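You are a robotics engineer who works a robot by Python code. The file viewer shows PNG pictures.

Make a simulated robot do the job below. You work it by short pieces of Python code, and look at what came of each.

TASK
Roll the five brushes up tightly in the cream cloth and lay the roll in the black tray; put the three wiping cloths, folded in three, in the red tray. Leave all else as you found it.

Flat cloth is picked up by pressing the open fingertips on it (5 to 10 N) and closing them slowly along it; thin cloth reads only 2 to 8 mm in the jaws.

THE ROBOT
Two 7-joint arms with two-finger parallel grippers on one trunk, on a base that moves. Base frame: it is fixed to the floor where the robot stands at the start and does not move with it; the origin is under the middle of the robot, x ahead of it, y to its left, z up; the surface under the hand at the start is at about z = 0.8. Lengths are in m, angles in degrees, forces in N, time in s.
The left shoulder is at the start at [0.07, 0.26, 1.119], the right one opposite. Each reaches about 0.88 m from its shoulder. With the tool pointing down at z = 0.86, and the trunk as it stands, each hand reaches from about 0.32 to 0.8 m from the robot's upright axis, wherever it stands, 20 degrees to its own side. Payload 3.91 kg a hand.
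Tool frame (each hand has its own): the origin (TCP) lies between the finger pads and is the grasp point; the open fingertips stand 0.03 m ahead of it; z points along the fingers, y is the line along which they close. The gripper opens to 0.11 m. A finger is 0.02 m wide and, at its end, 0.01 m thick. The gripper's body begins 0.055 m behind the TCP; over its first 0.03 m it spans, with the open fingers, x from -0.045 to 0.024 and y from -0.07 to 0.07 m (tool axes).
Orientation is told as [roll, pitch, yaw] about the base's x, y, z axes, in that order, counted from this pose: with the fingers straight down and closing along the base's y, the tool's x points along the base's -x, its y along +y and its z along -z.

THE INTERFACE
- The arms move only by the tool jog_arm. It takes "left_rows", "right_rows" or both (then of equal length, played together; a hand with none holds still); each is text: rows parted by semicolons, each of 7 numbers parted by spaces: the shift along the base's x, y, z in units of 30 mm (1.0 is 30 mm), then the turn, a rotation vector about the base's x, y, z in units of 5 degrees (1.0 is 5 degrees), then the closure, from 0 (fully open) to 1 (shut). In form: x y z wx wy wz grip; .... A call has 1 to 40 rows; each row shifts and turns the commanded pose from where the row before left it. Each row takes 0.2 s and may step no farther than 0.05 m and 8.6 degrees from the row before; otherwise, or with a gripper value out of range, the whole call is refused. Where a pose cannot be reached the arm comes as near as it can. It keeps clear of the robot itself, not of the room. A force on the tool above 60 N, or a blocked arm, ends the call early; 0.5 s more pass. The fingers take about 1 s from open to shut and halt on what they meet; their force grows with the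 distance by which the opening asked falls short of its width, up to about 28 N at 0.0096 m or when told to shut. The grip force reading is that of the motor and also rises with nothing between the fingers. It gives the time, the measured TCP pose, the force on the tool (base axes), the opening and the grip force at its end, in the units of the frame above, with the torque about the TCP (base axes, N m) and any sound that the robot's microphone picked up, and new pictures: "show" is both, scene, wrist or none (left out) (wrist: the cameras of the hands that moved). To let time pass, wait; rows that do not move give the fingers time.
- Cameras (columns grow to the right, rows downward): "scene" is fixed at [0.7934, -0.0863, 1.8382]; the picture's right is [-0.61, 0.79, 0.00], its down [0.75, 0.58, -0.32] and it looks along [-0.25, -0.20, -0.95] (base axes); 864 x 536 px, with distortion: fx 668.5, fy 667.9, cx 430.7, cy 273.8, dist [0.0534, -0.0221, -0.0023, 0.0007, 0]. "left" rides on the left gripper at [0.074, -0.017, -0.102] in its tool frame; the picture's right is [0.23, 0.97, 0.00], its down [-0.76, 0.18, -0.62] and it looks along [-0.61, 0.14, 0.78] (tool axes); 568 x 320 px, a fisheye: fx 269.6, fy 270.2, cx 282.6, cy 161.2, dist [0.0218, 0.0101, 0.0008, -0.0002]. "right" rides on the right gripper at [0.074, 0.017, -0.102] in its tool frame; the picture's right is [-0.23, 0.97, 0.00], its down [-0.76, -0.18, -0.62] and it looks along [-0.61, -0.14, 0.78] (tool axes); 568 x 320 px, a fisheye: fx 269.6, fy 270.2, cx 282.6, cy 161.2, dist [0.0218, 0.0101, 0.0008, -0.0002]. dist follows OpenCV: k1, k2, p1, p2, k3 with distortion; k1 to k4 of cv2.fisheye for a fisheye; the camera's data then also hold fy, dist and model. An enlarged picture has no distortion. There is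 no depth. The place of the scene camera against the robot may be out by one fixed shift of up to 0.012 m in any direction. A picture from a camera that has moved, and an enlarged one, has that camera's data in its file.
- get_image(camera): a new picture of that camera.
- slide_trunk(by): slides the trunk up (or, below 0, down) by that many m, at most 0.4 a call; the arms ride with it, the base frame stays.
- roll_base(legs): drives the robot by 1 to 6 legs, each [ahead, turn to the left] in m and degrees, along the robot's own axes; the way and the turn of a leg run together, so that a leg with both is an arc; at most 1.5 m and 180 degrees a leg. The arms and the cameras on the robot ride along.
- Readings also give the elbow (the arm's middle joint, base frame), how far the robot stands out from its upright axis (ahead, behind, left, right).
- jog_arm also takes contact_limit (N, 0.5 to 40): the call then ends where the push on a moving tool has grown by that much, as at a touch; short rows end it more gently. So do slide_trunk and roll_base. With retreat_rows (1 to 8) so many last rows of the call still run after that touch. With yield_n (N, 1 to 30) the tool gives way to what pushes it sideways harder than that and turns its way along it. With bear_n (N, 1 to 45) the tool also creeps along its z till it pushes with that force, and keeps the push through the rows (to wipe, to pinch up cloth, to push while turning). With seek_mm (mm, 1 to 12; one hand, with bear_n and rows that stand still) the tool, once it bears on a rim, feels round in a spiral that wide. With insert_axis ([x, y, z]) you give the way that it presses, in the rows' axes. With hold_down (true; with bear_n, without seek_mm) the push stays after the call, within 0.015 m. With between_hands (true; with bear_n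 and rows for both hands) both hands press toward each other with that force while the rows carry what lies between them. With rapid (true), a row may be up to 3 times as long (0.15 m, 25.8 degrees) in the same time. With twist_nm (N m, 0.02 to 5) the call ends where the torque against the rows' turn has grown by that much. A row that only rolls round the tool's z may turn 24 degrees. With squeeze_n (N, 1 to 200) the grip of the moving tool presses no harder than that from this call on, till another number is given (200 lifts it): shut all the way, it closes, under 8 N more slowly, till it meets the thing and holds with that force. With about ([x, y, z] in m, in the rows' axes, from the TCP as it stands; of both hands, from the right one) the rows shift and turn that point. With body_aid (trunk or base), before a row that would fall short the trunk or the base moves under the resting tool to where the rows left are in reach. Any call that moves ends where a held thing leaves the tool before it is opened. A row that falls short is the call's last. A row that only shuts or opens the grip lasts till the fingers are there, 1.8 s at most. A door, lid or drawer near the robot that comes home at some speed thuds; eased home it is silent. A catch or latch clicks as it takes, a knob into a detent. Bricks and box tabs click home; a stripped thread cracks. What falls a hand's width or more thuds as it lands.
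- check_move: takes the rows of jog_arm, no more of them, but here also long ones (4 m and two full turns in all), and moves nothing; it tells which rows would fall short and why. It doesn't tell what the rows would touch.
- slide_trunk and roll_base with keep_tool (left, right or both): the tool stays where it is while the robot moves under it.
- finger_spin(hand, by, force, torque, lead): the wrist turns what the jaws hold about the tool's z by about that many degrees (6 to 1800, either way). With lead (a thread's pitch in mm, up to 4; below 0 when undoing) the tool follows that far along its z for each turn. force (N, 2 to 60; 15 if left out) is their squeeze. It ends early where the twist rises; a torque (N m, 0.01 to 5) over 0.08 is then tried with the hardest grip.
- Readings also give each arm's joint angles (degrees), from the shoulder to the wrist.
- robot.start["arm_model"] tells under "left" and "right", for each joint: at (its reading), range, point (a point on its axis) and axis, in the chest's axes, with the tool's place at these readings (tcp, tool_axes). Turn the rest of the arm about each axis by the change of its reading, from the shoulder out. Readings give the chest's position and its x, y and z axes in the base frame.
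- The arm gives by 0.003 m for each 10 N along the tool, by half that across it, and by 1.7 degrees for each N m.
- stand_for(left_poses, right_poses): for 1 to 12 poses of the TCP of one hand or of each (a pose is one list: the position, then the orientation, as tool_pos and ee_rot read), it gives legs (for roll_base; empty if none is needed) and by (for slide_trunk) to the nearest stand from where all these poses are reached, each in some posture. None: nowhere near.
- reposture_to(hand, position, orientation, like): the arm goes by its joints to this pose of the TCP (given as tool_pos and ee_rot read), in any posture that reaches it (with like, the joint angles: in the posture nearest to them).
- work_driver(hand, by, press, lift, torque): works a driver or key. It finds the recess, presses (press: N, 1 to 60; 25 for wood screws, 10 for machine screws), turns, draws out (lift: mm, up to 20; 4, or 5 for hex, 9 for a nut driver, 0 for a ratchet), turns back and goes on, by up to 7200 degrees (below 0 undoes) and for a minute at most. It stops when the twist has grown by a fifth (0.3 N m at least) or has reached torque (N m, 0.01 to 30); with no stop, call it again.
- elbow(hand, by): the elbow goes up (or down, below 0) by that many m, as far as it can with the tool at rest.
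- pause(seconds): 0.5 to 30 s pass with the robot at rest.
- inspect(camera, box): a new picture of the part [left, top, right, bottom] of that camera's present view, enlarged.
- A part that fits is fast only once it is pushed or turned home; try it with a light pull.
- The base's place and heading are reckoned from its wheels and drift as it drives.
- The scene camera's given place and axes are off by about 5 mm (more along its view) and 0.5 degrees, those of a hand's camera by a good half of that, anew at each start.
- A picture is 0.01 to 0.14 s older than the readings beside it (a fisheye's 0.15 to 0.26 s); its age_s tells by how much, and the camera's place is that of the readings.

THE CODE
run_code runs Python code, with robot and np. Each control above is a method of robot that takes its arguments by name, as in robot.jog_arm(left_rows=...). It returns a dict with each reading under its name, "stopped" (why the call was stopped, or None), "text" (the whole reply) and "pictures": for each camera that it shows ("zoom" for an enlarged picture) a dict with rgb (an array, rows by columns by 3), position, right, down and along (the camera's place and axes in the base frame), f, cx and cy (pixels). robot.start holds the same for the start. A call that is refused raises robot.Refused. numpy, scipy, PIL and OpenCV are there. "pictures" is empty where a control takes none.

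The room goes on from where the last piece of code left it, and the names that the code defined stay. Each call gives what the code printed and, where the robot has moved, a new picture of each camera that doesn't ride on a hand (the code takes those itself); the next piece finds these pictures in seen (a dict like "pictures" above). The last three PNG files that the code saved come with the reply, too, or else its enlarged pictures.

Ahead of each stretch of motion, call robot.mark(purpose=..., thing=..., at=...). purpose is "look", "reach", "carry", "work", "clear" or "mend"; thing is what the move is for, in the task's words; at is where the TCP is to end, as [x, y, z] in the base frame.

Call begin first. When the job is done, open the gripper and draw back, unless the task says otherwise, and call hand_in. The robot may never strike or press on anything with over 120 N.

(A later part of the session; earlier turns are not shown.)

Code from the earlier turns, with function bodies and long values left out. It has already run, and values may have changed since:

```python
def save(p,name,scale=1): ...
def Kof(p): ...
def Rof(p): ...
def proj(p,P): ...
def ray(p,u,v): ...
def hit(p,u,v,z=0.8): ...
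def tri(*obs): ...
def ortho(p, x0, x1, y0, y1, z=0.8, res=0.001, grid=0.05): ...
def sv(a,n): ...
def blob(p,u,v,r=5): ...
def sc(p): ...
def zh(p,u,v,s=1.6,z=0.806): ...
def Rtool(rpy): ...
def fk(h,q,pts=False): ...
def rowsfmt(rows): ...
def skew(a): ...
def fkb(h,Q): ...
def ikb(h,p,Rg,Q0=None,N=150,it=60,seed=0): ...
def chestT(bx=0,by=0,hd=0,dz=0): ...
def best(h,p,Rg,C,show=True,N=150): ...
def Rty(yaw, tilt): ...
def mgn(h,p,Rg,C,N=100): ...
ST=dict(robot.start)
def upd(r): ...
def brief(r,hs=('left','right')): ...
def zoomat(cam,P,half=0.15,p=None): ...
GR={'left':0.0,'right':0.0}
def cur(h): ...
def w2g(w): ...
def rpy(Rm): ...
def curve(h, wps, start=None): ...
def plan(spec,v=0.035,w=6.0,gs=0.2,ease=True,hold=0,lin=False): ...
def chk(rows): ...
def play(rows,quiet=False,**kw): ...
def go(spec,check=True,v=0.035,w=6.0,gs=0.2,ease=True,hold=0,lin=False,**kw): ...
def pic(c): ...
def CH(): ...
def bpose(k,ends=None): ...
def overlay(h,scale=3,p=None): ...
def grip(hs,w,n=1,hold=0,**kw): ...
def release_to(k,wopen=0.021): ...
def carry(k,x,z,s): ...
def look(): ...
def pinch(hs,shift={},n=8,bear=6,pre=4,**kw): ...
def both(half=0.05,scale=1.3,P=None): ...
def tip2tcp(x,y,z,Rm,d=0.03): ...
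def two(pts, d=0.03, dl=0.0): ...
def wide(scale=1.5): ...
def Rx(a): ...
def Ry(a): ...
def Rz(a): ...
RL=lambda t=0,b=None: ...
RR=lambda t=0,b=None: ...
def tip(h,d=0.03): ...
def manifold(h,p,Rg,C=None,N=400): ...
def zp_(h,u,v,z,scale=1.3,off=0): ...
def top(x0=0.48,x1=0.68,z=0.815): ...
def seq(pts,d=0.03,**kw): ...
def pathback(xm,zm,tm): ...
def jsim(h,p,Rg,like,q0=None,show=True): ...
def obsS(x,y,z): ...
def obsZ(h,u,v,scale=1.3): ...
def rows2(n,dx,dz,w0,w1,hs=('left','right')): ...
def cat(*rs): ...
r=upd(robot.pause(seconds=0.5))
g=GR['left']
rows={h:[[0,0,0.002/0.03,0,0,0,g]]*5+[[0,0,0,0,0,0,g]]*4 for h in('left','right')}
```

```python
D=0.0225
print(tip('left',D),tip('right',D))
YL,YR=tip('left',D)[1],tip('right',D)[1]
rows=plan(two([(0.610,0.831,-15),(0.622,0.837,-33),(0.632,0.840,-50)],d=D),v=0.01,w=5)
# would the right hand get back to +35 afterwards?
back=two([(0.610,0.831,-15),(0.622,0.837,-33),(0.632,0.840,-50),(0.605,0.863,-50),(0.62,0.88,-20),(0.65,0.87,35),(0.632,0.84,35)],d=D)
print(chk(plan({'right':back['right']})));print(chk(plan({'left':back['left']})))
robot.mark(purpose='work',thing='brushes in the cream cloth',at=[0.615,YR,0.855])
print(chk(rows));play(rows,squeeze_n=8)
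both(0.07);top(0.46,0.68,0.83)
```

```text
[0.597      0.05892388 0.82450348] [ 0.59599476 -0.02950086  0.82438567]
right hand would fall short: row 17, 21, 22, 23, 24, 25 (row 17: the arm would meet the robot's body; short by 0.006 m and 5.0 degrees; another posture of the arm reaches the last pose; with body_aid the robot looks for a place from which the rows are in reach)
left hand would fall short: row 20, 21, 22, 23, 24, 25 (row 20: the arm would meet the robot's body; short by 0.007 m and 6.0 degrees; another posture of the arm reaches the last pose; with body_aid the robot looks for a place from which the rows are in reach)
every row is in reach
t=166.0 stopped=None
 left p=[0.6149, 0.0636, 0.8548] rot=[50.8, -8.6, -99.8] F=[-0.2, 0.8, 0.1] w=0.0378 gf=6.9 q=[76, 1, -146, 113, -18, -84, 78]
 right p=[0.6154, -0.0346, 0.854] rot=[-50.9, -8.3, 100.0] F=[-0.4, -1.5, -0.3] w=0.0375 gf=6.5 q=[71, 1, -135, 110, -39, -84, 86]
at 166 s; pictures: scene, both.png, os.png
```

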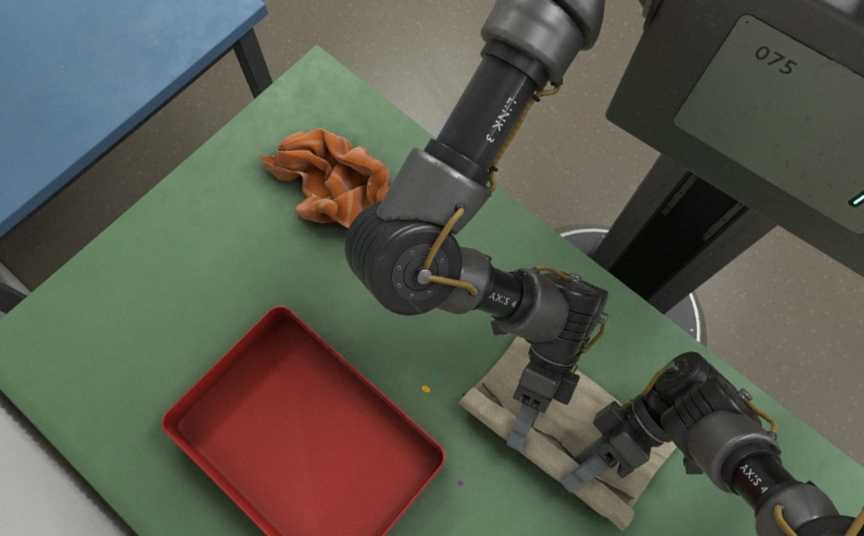

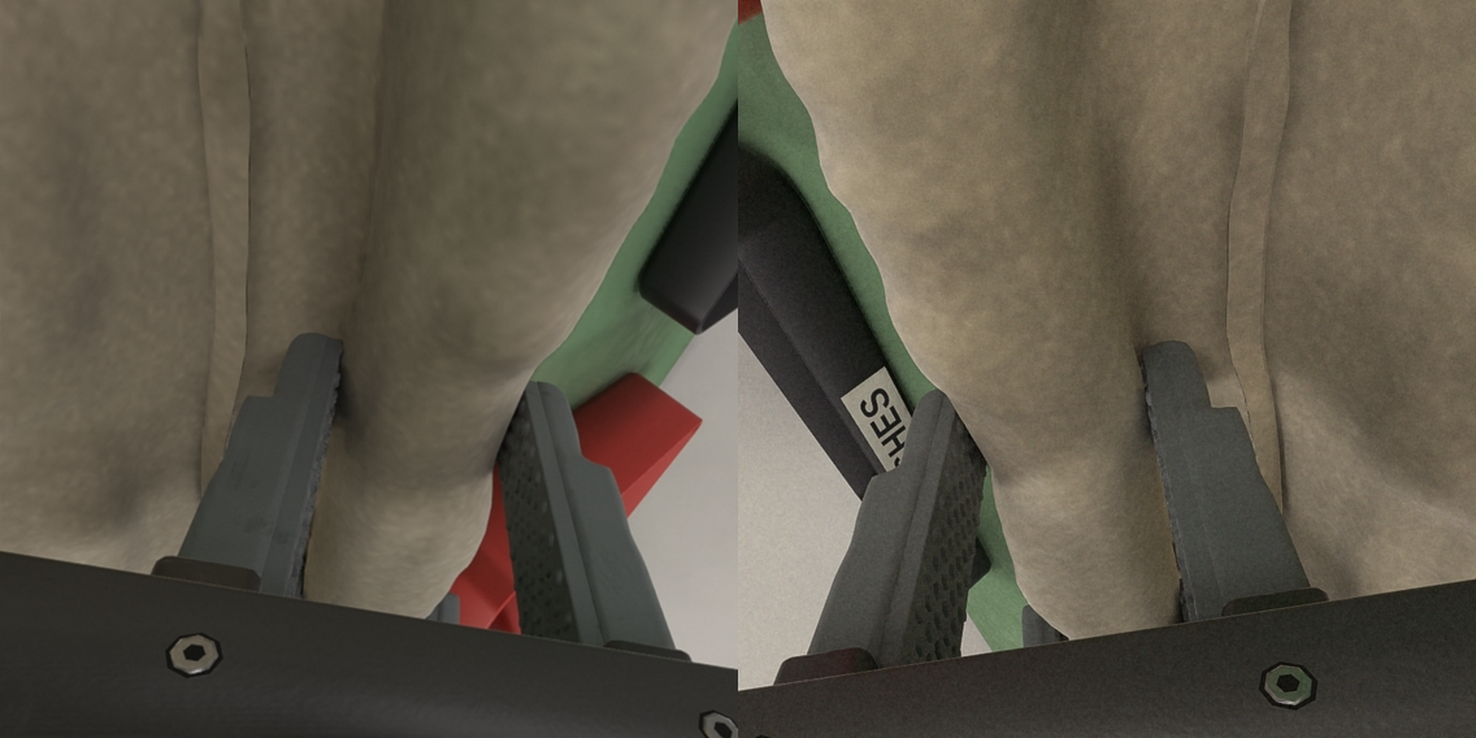

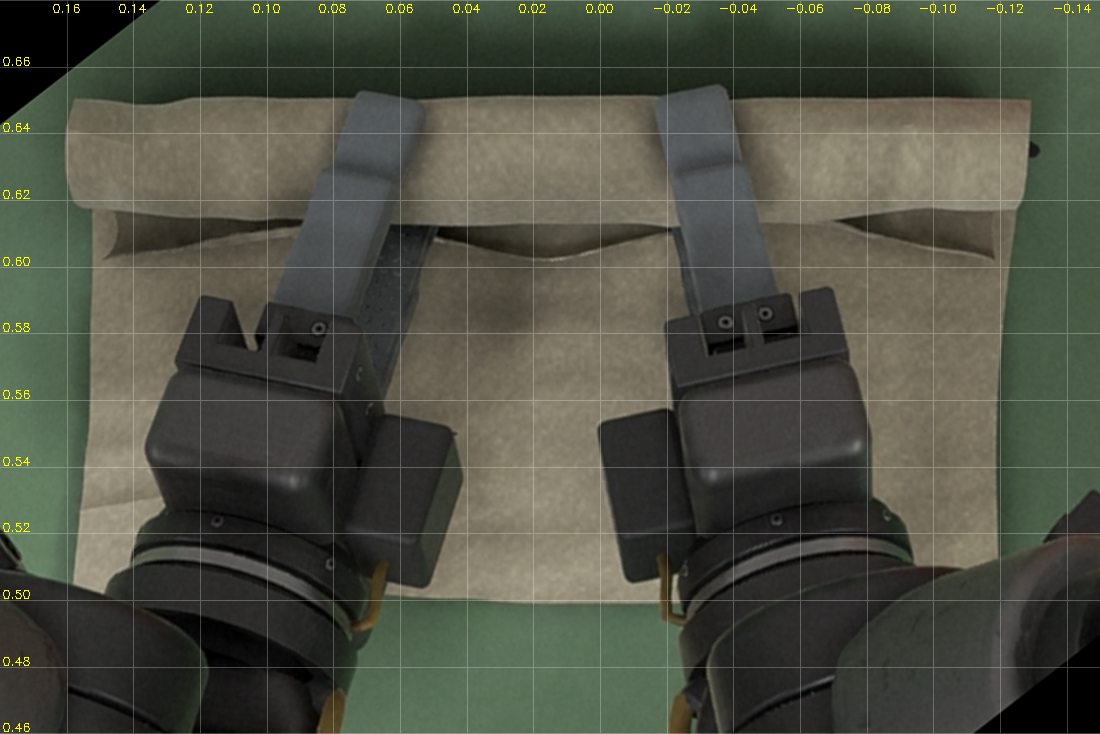

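```python
RF={'left':RL,'right':RR}
CX,CZ=0.632,0.840
YH={'left':0.053,'right':-0.023}
def wpC(h,t,depth,w=None,b=16,c=None,y=None):
    c=c or (CX,CZ);Rm=RF[h](t,b)
    return (tip2tcp(c[0],YH[h] if y is None else y,c[1],Rm,0.03-depth),Rm,w)
def ret(h,depth,w,t1=35):
    y0=tip(h,0.0225)[1]
    return [wpC(h,-48,0.004,0.05,13,y=y0),wpC(h,-30,0.002,0.052,14,y=y0),wpC(h,0,0.006,0.052),wpC(h,22,depth-0.002,max(w,0.046)),wpC(h,t1,depth,w)]
print(chk(plan({'right':ret('right',0.018,0.042)})))
print(chk(plan({'left':ret('left',0.018,0.042)})))
```

```text
every row is in reach
every row is in reach
at 166 s; pictures: scene
```

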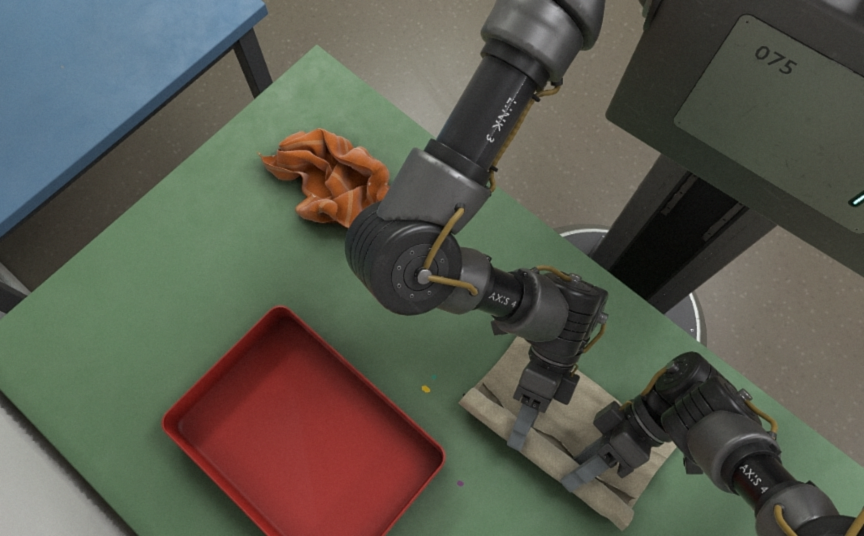

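```python
robot.mark(purpose='reach',thing='roll of brushes',at=[0.639,-0.026,0.85])
grip('right',0.05,quiet=True)
go({'right':ret('right',0.018,0.044)},v=0.012,w=7)
print(ST['left_width'],ST['left_ft_force'],ST['left_torque'])
both(0.07);top(0.46,0.68,0.83)
```

```text
t=171.3 stopped=None
 right p=[0.6398, -0.0253, 0.8528] rot=[36.2, -13.3, 80.5] F=[0.3, 0.6, 8.1] w=0.0437 gf=0.0 q=[73, 0, -116, 56, -62, 38, 64]
0.0186 [-0.4, -0.1, 0.2] [0.03, -0.06, 0.04]
at 171 s; pictures: scene, both.png, os.png
```

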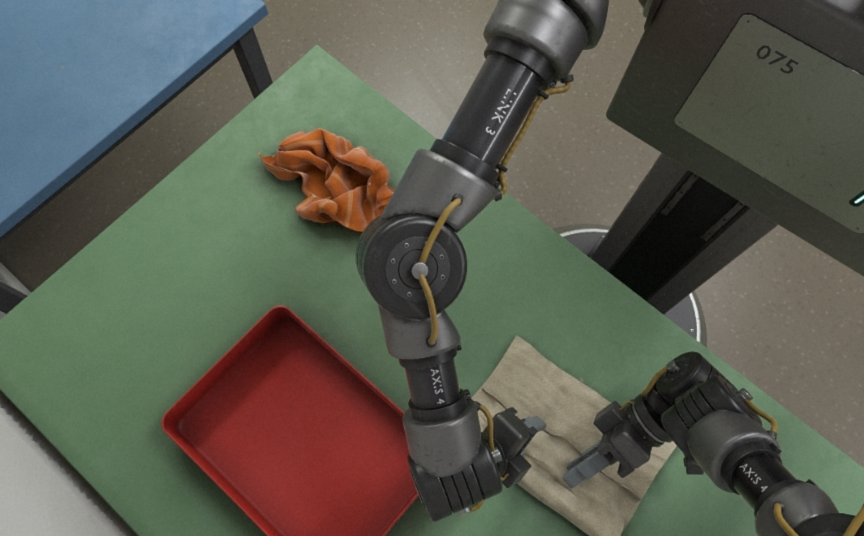

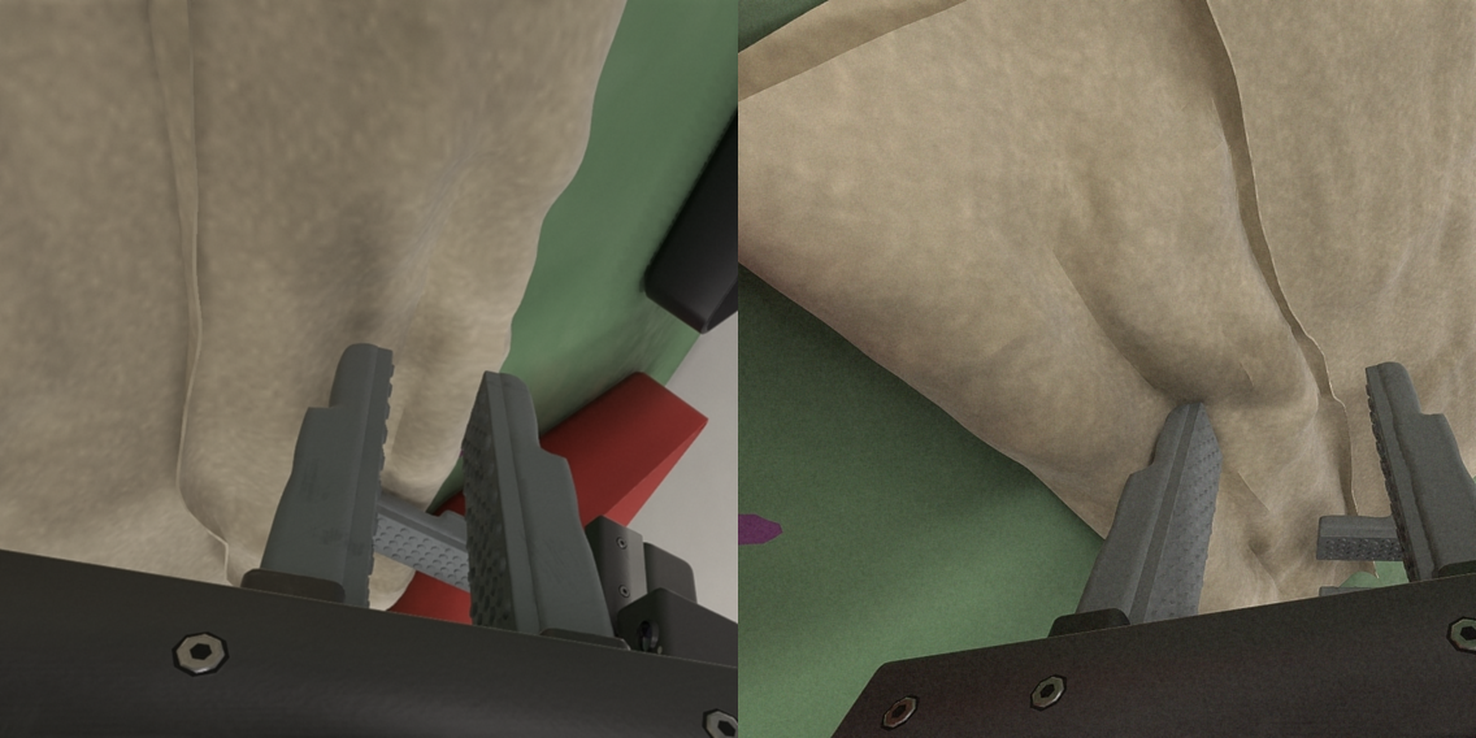

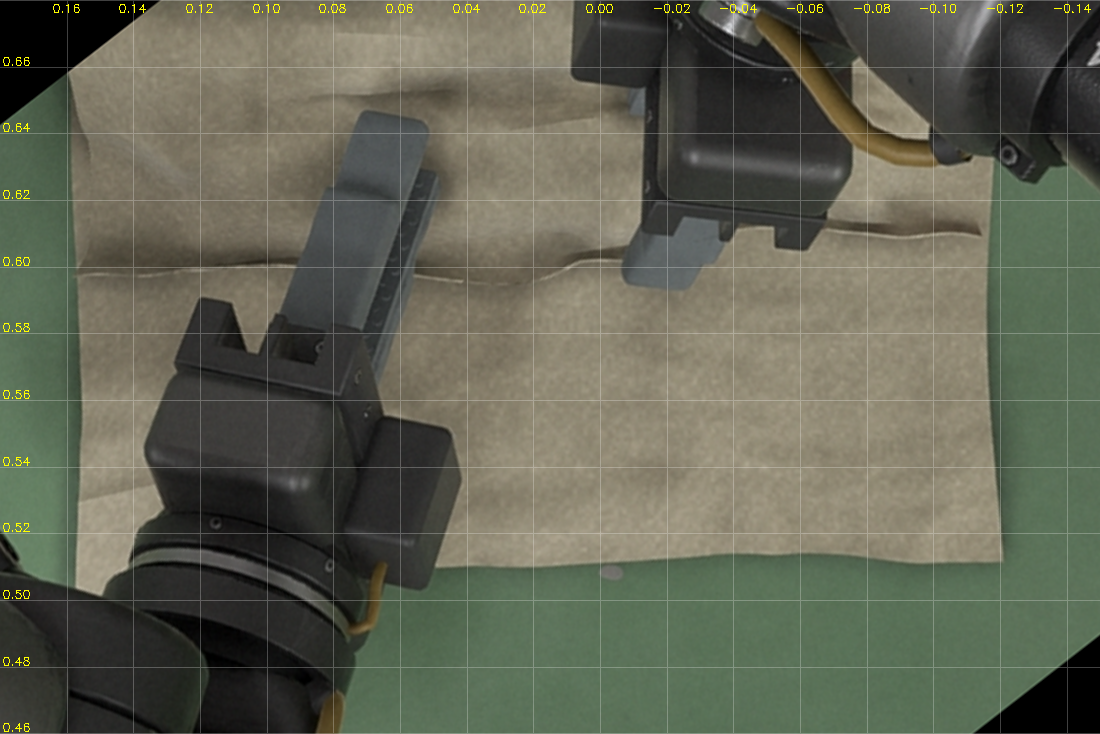

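```python
robot.mark(purpose='mend',thing='roll of brushes',at=[0.64,-0.06,0.9])
tl,tr=tip('left'),tip('right');print(tl,tr)
wl=[(tip2tcp(tl[0],tl[1]+0.003,tl[2]+0.015,RL(-38,13)),RL(-38,13)),(tip2tcp(0.63,0.10,0.865,RL(0,10)),RL(0,10),0.05)]
wr=[(tip2tcp(tr[0]+0.004,tr[1]-0.003,tr[2]+0.025,RR(30,15)),RR(30,15)),(tip2tcp(0.63,-0.07,0.865,RR(0,10)),RR(0,10),0.05)]
go({'left':wl,'right':wr},v=0.02)
both(0.08);top(0.48,0.74,0.81);wide(1.5)
```

```text
[0.63681416 0.05743519 0.83544253] [ 0.62324401 -0.01688281  0.8292405 ]
t=173.8 stopped=None
 left p=[0.6302, 0.1049, 0.8948] rot=[0.1, -10.1, -90.2] F=[-0.1, 0.1, 0.1] w=0.0487 gf=0.0 q=[74, 23, -100, 105, -67, -17, 78]
 right p=[0.6293, -0.0761, 0.8909] rot=[-0.1, -9.7, 89.8] F=[0.0, 0.1, 0.1] w=0.0505 gf=0.2 q=[80, 16, -112, 103, -58, -14, 84]
at 174 s; pictures: scene, both.png, os.png, wide.png
```

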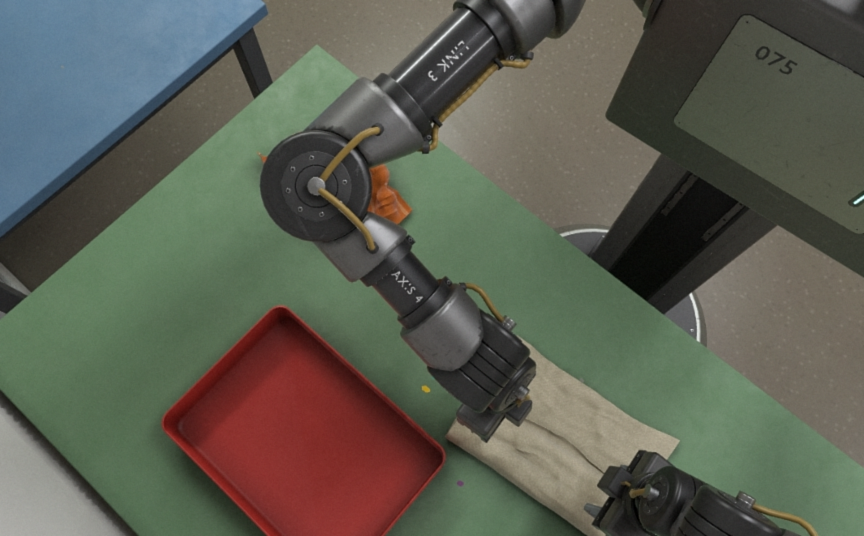

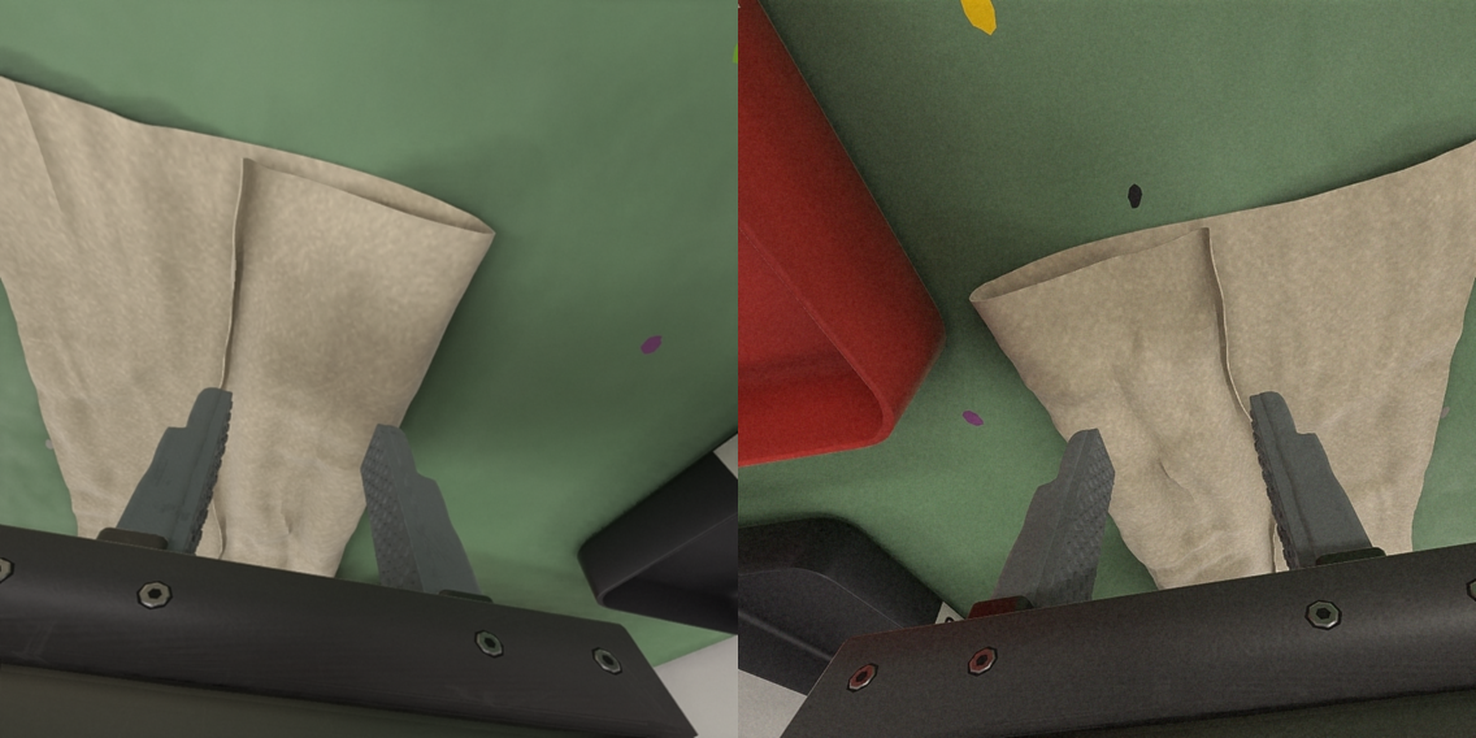

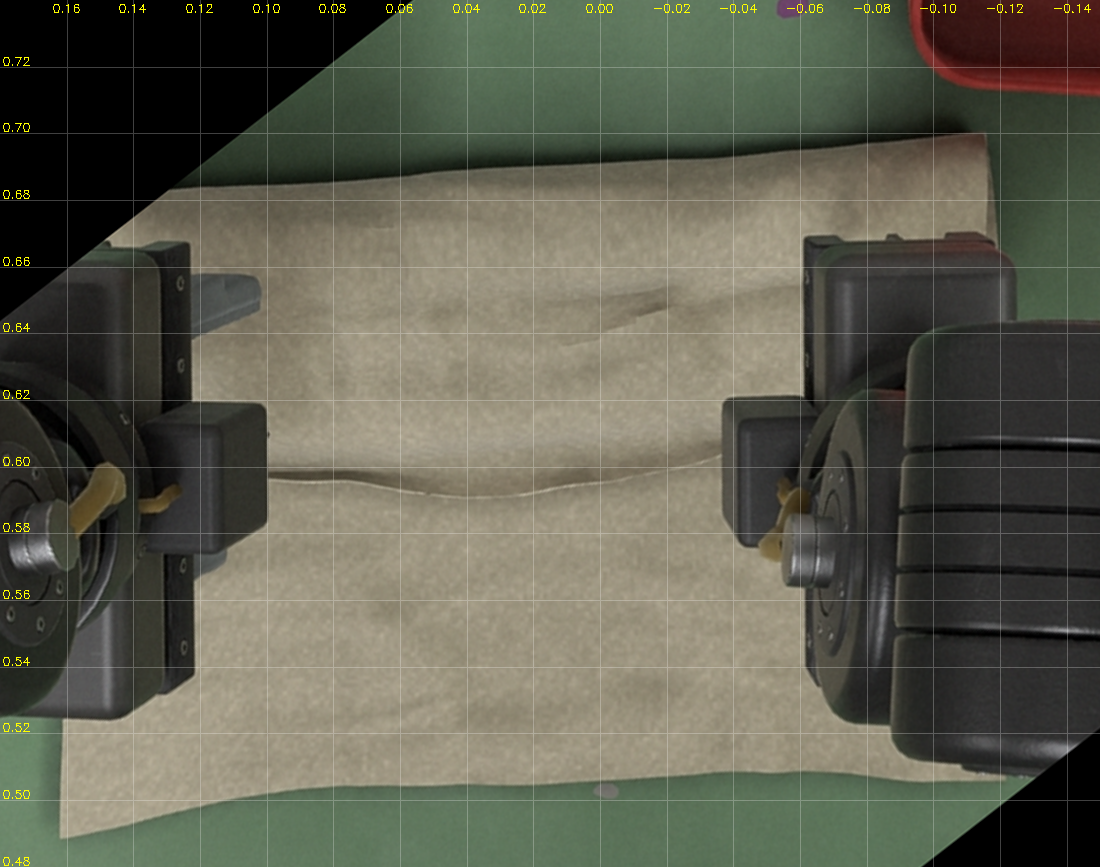

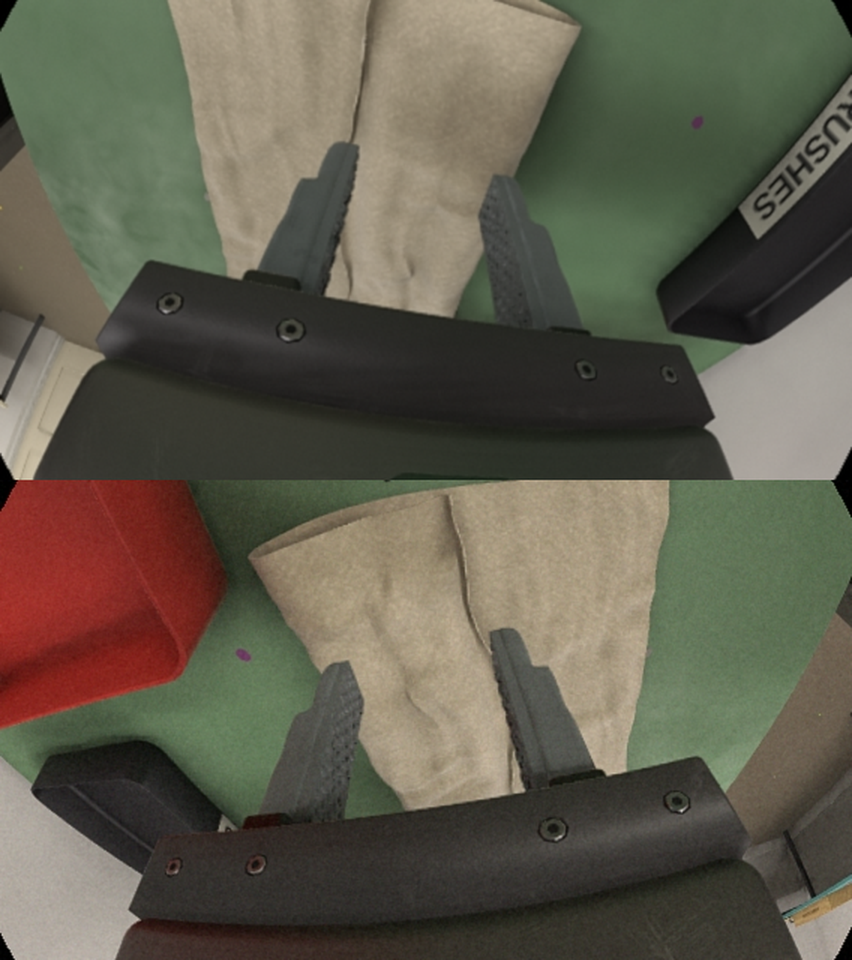

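```python
print(tri(obsS(0.598,0.157,0.83),obsZ('left',245,158)))
print(tri(obsS(0.609,-0.114,0.83),obsZ('right',1207,228)))
for z in(0.805,0.81):
    print(z,[hit(*obsZ('left',u,v),z).round(4) for u,v in((245,158),(240,205),(234,260),(494,234))],[hit(*obsZ('right',u,v),z).round(4) for u,v in((1207,228),(1212,265),(1220,300),(971,298))])
for x in(0.42,0.44,0.46):
    print(x,best('left',[x,0.18,0.832],RL(0,0),CH()),best('right',[x,-0.06,0.832],RR(0,0),CH()))
for x in(0.76,0.80):
    print(x,best('left',[x,0.18,0.84],RL(0,0),CH()),best('right',[x,-0.06,0.84],RR(0,0),CH()))
```

```text
(array([0.59612768, 0.16025813, 0.81672017]), [0.0006, 0.0006])
(array([ 0.60667757, -0.11491048,  0.81245754]), [0.0008, 0.0008])
0.805 [array([0.5955, 0.158 , 0.805 ]), array([0.5954, 0.1442, 0.805 ]), array([0.5952, 0.1254, 0.805 ]), array([0.6876, 0.1566, 0.805 ])] [array([ 0.6072, -0.113 ,  0.805 ]), array([ 0.6076, -0.1002,  0.805 ]), array([ 0.6068, -0.0863,  0.805 ]), array([ 0.7027, -0.1112,  0.805 ])]
0.81 [array([0.596, 0.159, 0.81 ]), array([0.5959, 0.1456, 0.81  ]), array([0.5957, 0.1273, 0.81  ]), array([0.6856, 0.1577, 0.81  ])] [array([ 0.6074, -0.1145,  0.81  ]), array([ 0.6077, -0.1021,  0.81  ]), array([ 0.6069, -0.0886,  0.81  ]), array([ 0.7   , -0.1128,  0.81  ])]
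0.42 (13, [66, 16, -127, 131, -71, -46, 115], [0.59, 0.34, 1.15]) (14, [72, -9, -131, 121, -64, -34, 128], [0.61, -0.18, 1.19])
0.44 (15, [68, 18, -126, 129, -68, -43, 109], [0.59, 0.35, 1.16]) (16, [70, -4, -126, 118, -68, -33, 122], [0.61, -0.21, 1.18])
0.46 (17, [69, 20, -125, 127, -66, -40, 104], [0.6, 0.36, 1.17]) (14, [70, -1, -122, 116, -70, -32, 117], [0.61, -0.23, 1.17])
0.76 (27, [80, 14, -120, 69, -56, 2, 58], [0.63, 0.32, 1.24]) (21, [75, -2, -113, 54, -63, 1, 58], [0.62, -0.22, 1.21])
0.8 (26, [79, 9, -121, 54, -57, 9, 51], [0.63, 0.29, 1.23]) (15, [50, -8, -20, 34, -60, -78, -12], [0.57, -0.2, 1.1])
at 174 s; pictures: none, as the robot has not moved
```

```python
BETA=0
robot.mark(purpose='reach',thing='cream cloth',at=[0.607,-0.101,0.834])
def two2(pl,pr,t=0,w=None,b=0,yaw=0):
    Rl=Rz(yaw)@RL(t,b);Rr=Rz(yaw)@RR(t,b)
    return (tip2tcp(*pl,Rl),Rl,w),(tip2tcp(*pr,Rr),Rr,w)
def mk(*pairs): return {'left':[p[0] for p in pairs],'right':[p[1] for p in pairs]}
go(mk(two2((0.597,0.142,0.83),(0.608,-0.101,0.83),w=0.02,yaw=2.5),two2((0.597,0.142,0.804),(0.608,-0.101,0.804),w=0.019,yaw=2.5)),v=0.02,squeeze_n=200)
grip(['left','right'],0.0,squeeze_n=200)
both(0.05)
```

```text
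t=175.5 stopped=None
 left p=[0.5972, 0.1422, 0.834] rot=[-0.1, -0.1, -87.3] F=[0.1, 0.1, 0.3] w=0.0198 gf=0.2 q=[70, 20, -108, 103, -69, -24, 84]
 right p=[0.6078, -0.1008, 0.8338] rot=[0.0, -0.1, 92.7] F=[0.0, -0.1, 0.3] w=0.0201 gf=0.1 q=[76, 11, -119, 99, -60, -18, 84]
t=176.3 stopped=None
 left p=[0.5974, 0.1422, 0.8342] rot=[0.0, -0.1, -87.3] F=[0.4, 0.4, 2.7] w=0.0015 gf=27.9 q=[70, 20, -108, 103, -69, -24, 84]
 right p=[0.6077, -0.1008, 0.8348] rot=[0.0, -0.1, 92.7] F=[0.2, -0.2, 0.2] w=0.0015 gf=27.7 q=[76, 11, -119, 99, -61, -18, 84]
at 176 s; pictures: scene, both.png
```

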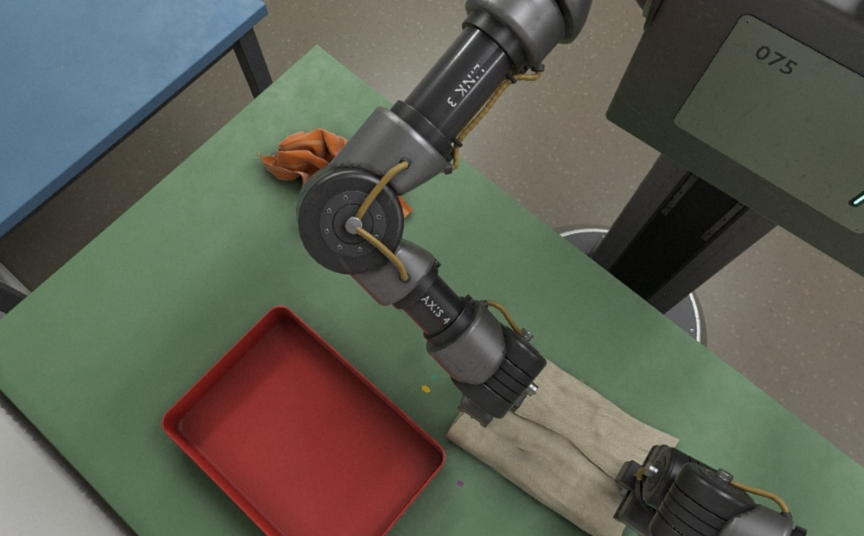

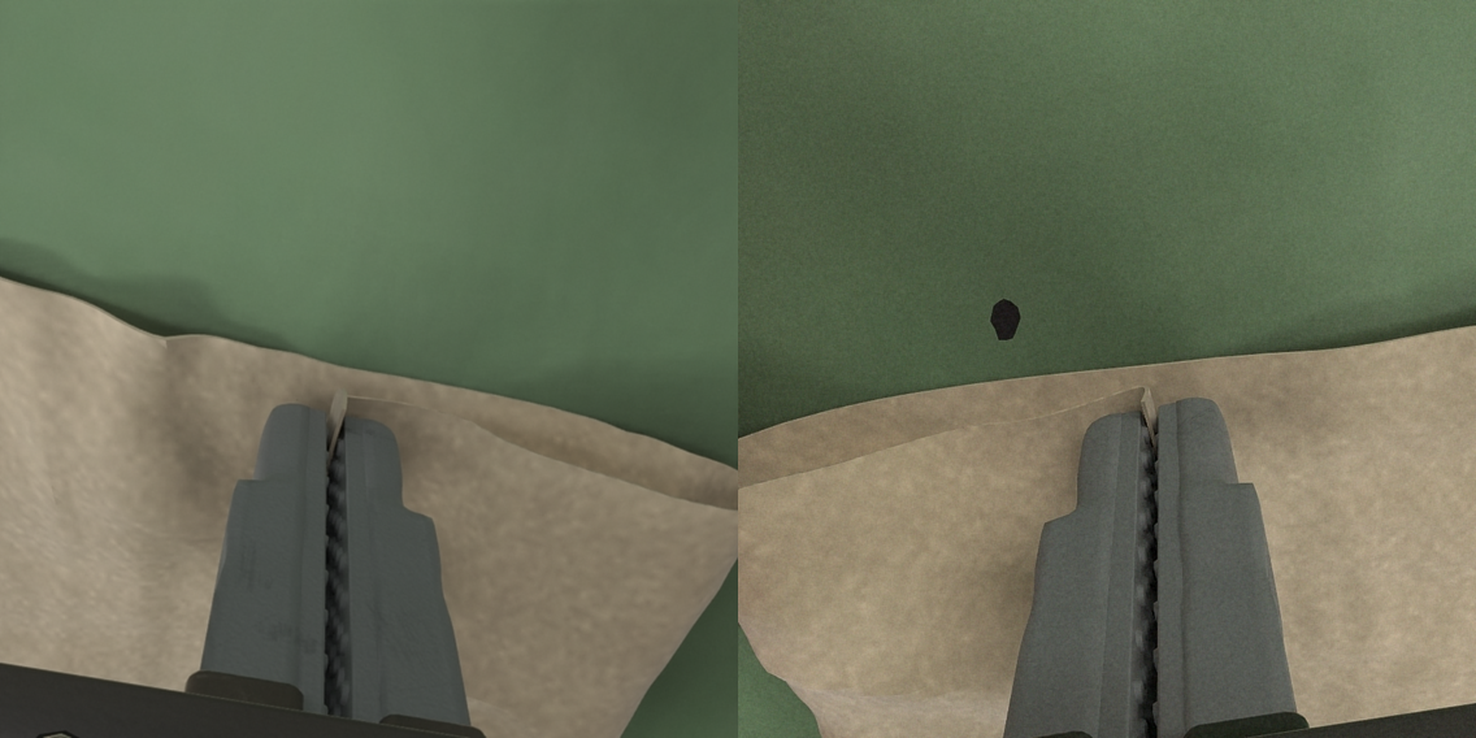

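```python
robot.mark(purpose='work',thing='cream cloth',at=[0.525,-0.056,0.834])
pl,_=cur('left');pr,_=cur('right')
rows=plan({'left':[([0.525,0.187,pl[2]],RL(0,0))],'right':[([0.525,-0.0565,pr[2]],RR(0,0))]},v=0.009)
for h in rows: rows[h]=[[0,0,0,0,0,0,1]]*3+rows[h]
print(chk(rows));play(rows,bear_n=4)
def top(x0=0.48,x1=0.68,z=0.815):
    zs=zoomat('scene',[(x0+x1)/2,0.05,0.81],0.13);sv(ortho(zs,x0,x1,-0.11,0.22,z=z,res=0.0003,grid=0.02),'os.png')
both(0.08);top(0.41,0.66,0.81)
```

```text
every row is in reach
t=179.8 stopped=None
 left p=[0.5252, 0.1868, 0.833] rot=[0.1, 0.1, -90.0] F=[0.6, -0.6, 3.3] w=0.0015 gf=27.8 q=[67, 27, -111, 118, -71, -33, 89]
 right p=[0.5254, -0.0563, 0.833] rot=[-0.2, 0.1, 90.2] F=[0.7, -0.6, 3.8] w=0.0015 gf=28.0 q=[72, 3, -118, 107, -67, -26, 103]
at 180 s; pictures: scene, both.png, os.png
```

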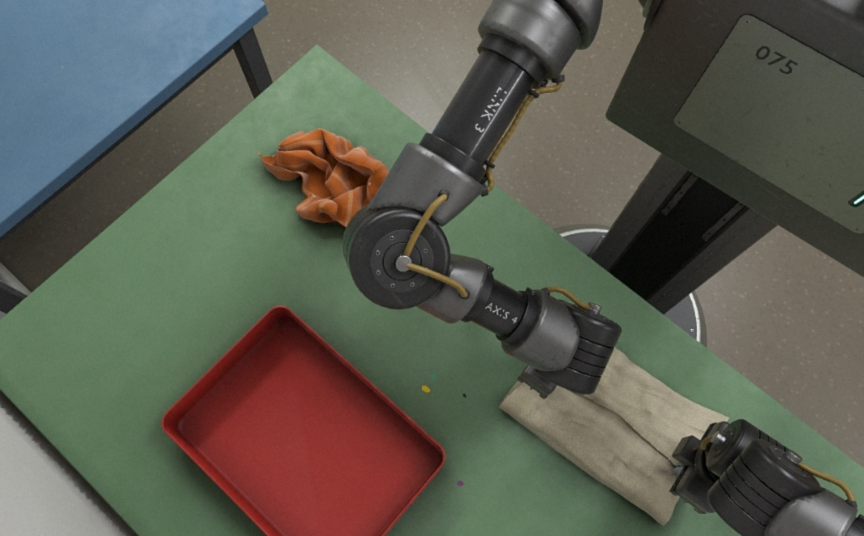

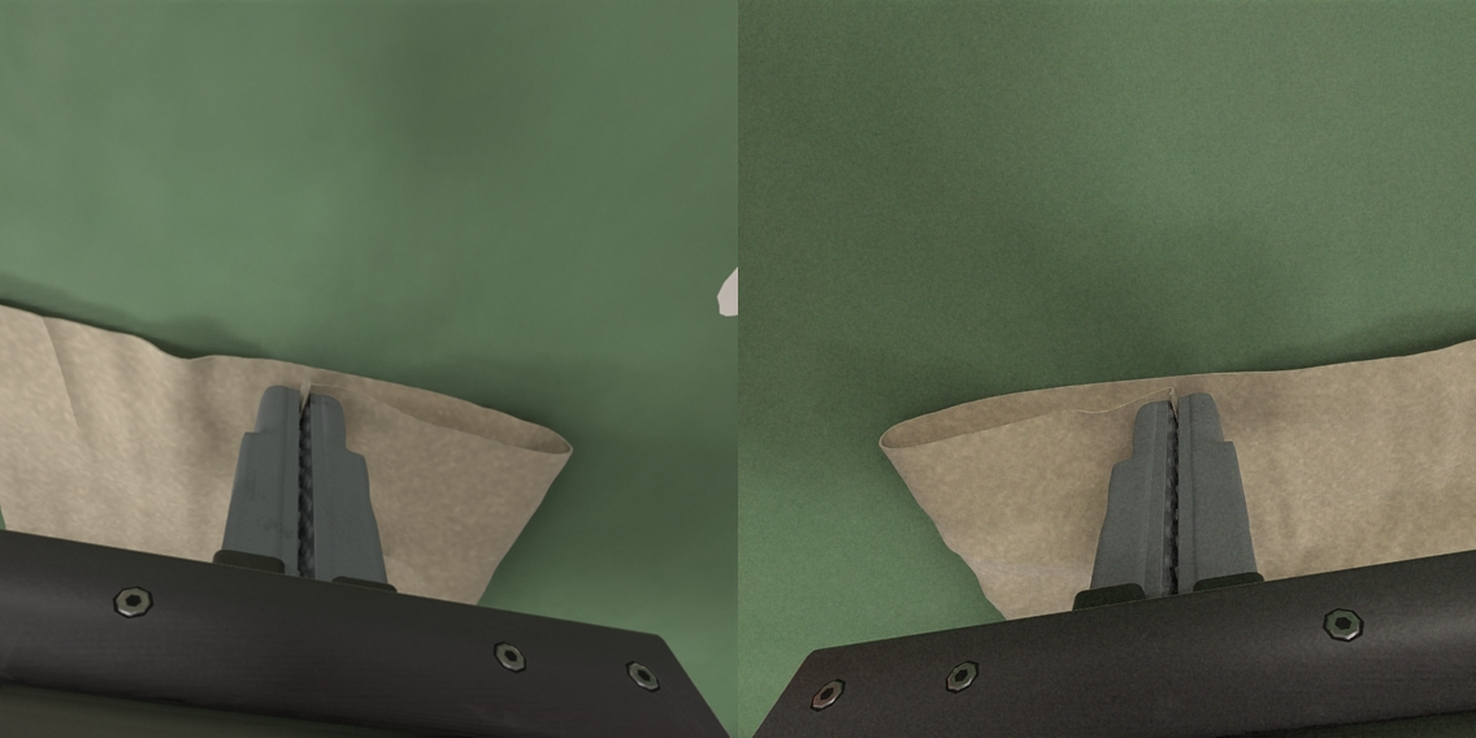

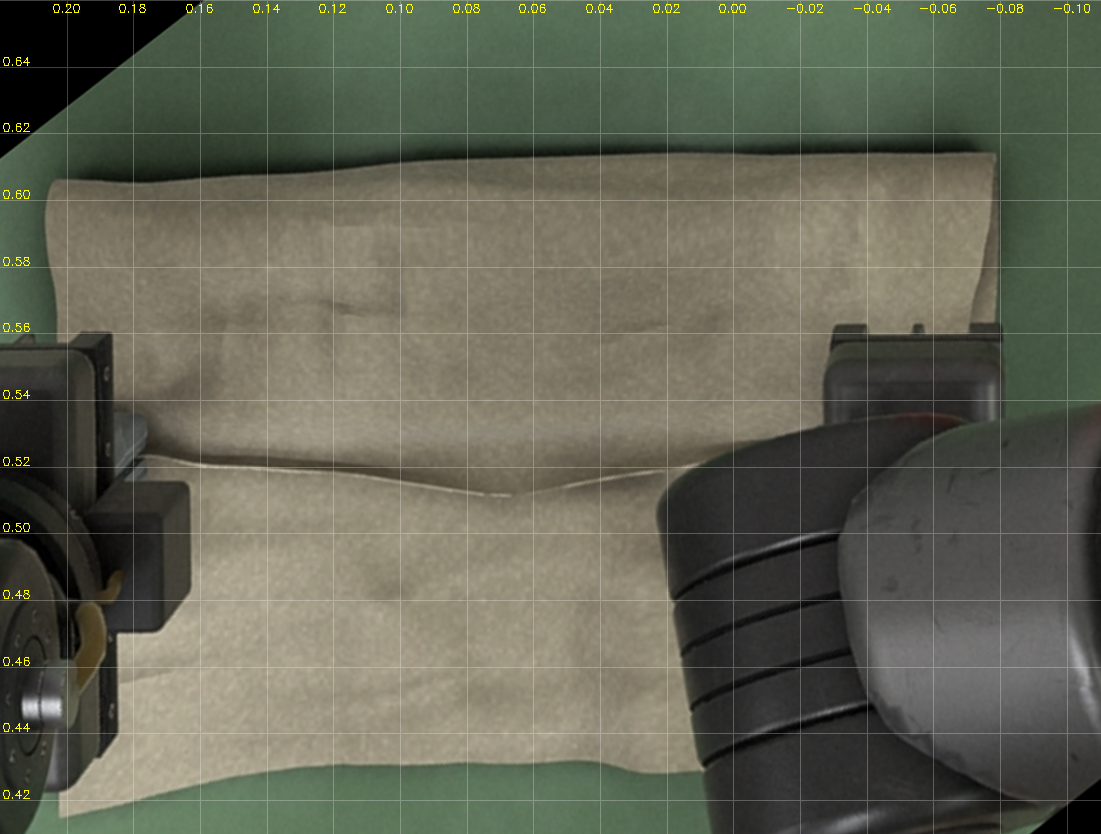

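```python
YL,YR=0.190,-0.060
robot.mark(purpose='work',thing='brushes in the cream cloth',at=[0.6,YR,0.837])
seq([(0.527,0.8065,0),(0.565,0.8065,0)],v=0.005)
both(0.08);top(0.41,0.68,0.81)
```

```text
t=182.5 stopped=None
 left p=[0.5647, 0.1893, 0.8357] rot=[-0.1, -0.1, -90.0] F=[-0.3, -1.2, 0.7] w=0.0015 gf=28.4 q=[68, 28, -109, 112, -69, -28, 82]
 right p=[0.5646, -0.0592, 0.8348] rot=[-0.1, 0.0, 90.1] F=[-0.3, 1.2, 0.0] w=0.0015 gf=28.4 q=[74, 5, -116, 102, -66, -22, 96]
at 183 s; pictures: scene, both.png, os.png
```

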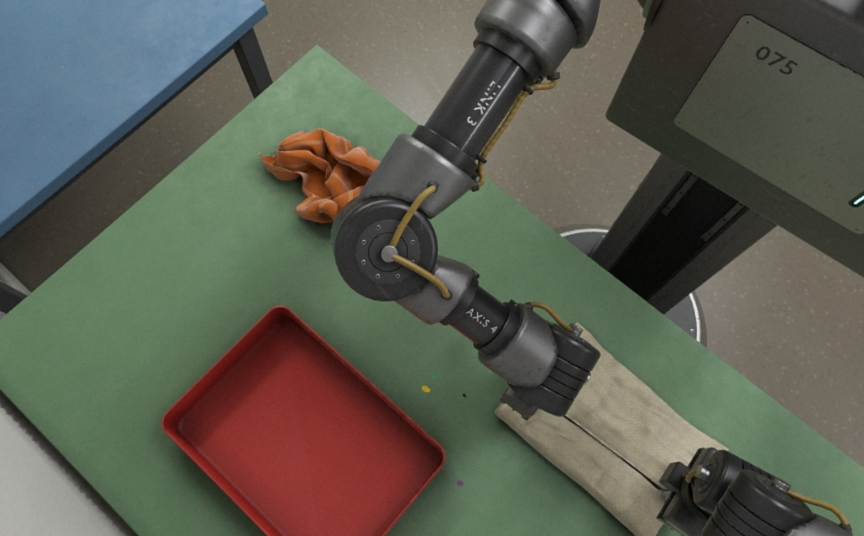

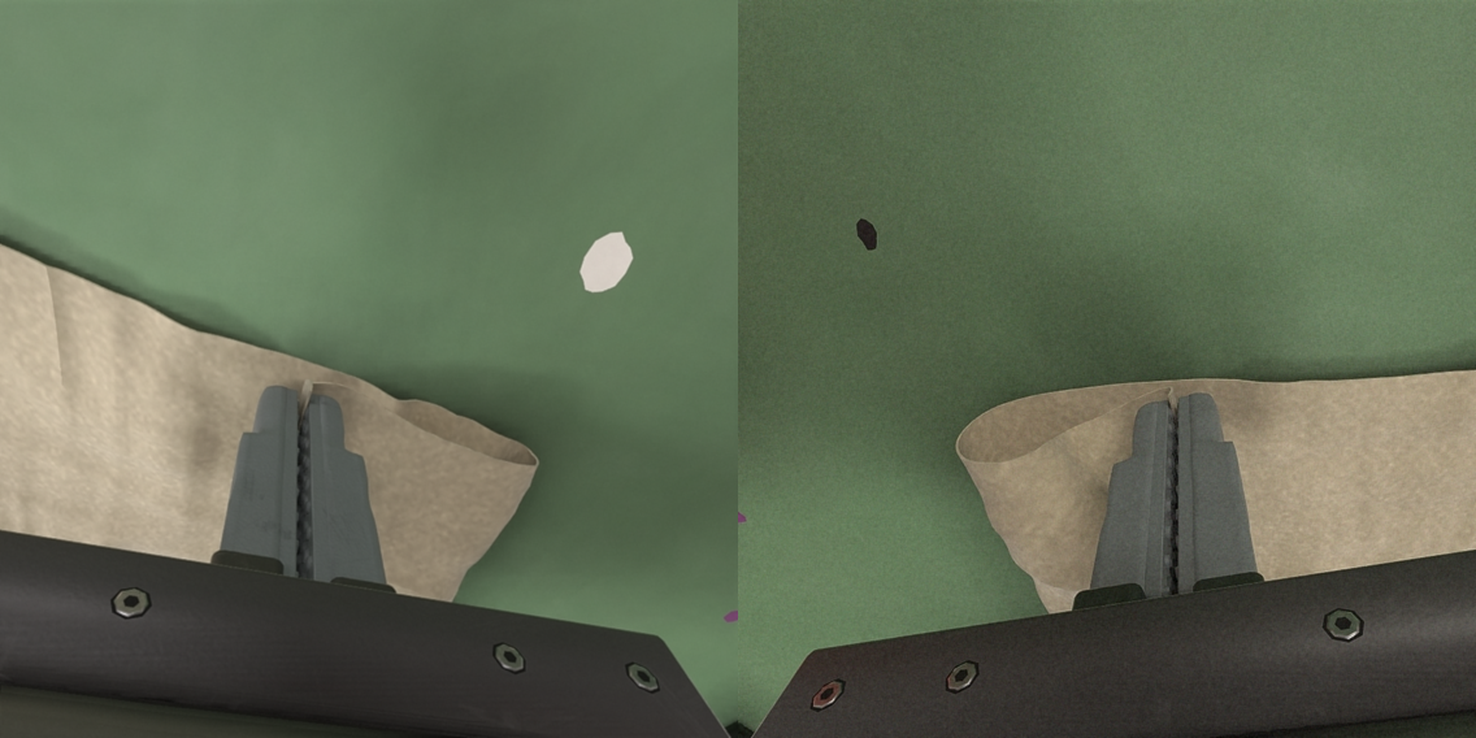

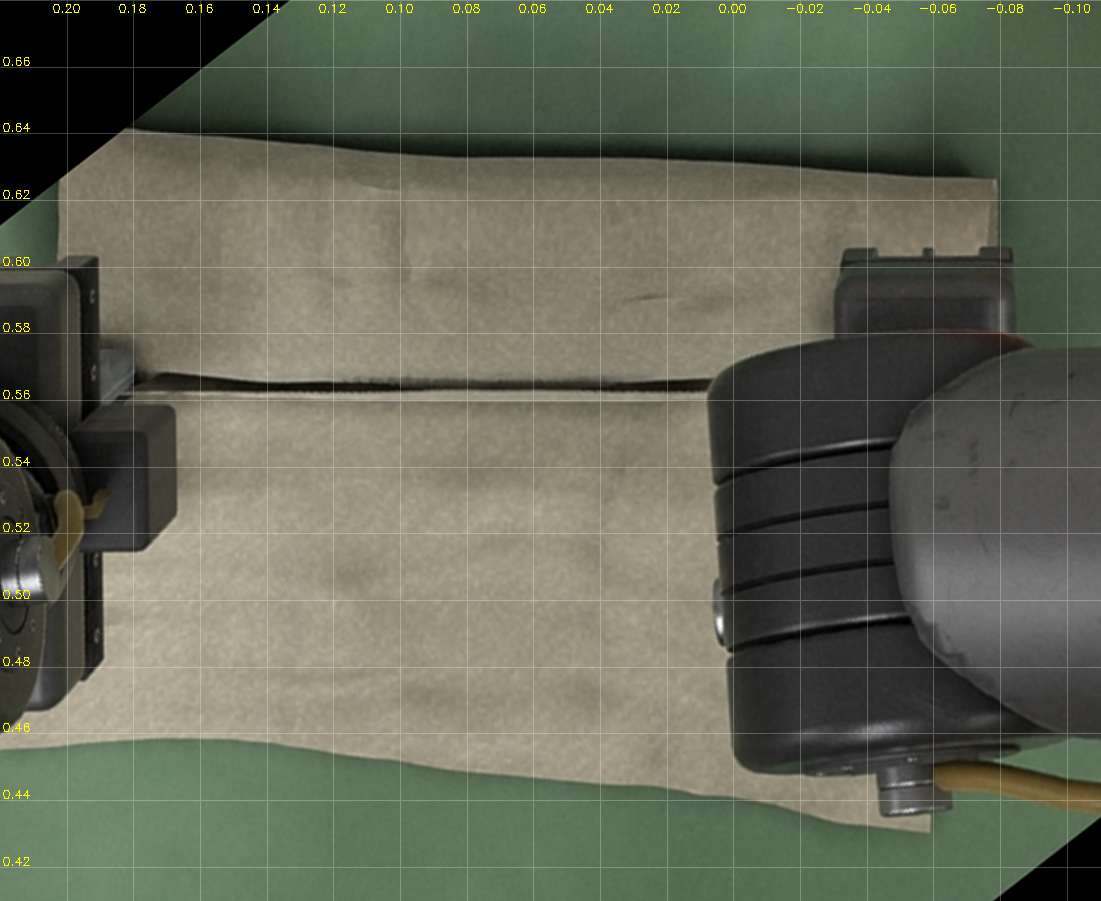

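```python
pl,_=cur('left')
rows=plan({'left':[([0.53,0.187,pl[2]],RL(0,0))]},v=0.008)
rows['left']=[[0,0,-0.03,0,0,0,1]]*2+rows['left']
play(rows,bear_n=3)
go({'left':[([0.531,0.188,0.8395],),([0.566,0.1915,0.8395],)],'right':[([0.565,-0.060,0.838],),(None,)]},v=0.005)
both(0.08);top(0.41,0.68,0.81)
```

```text
t=184.5 stopped=None
 left p=[0.5309, 0.187, 0.8329] rot=[0.1, -0.1, -90.0] F=[0.9, -1.0, 3.0] w=0.0015 gf=28.3 q=[66, 28, -110, 117, -71, -33, 87]
t=186.7 stopped=None
 left p=[0.5648, 0.1917, 0.8389] rot=[-0.1, -0.1, -90.1] F=[-0.2, -2.8, 0.2] w=0.0015 gf=27.7 q=[71, 28, -112, 112, -67, -27, 82]
 right p=[0.5652, -0.0597, 0.8385] rot=[-0.1, -0.1, 90.2] F=[-0.2, 2.7, 0.1] w=0.0015 gf=28.3 q=[74, 5, -116, 102, -66, -22, 96]
at 187 s; pictures: scene, both.png, os.png
```

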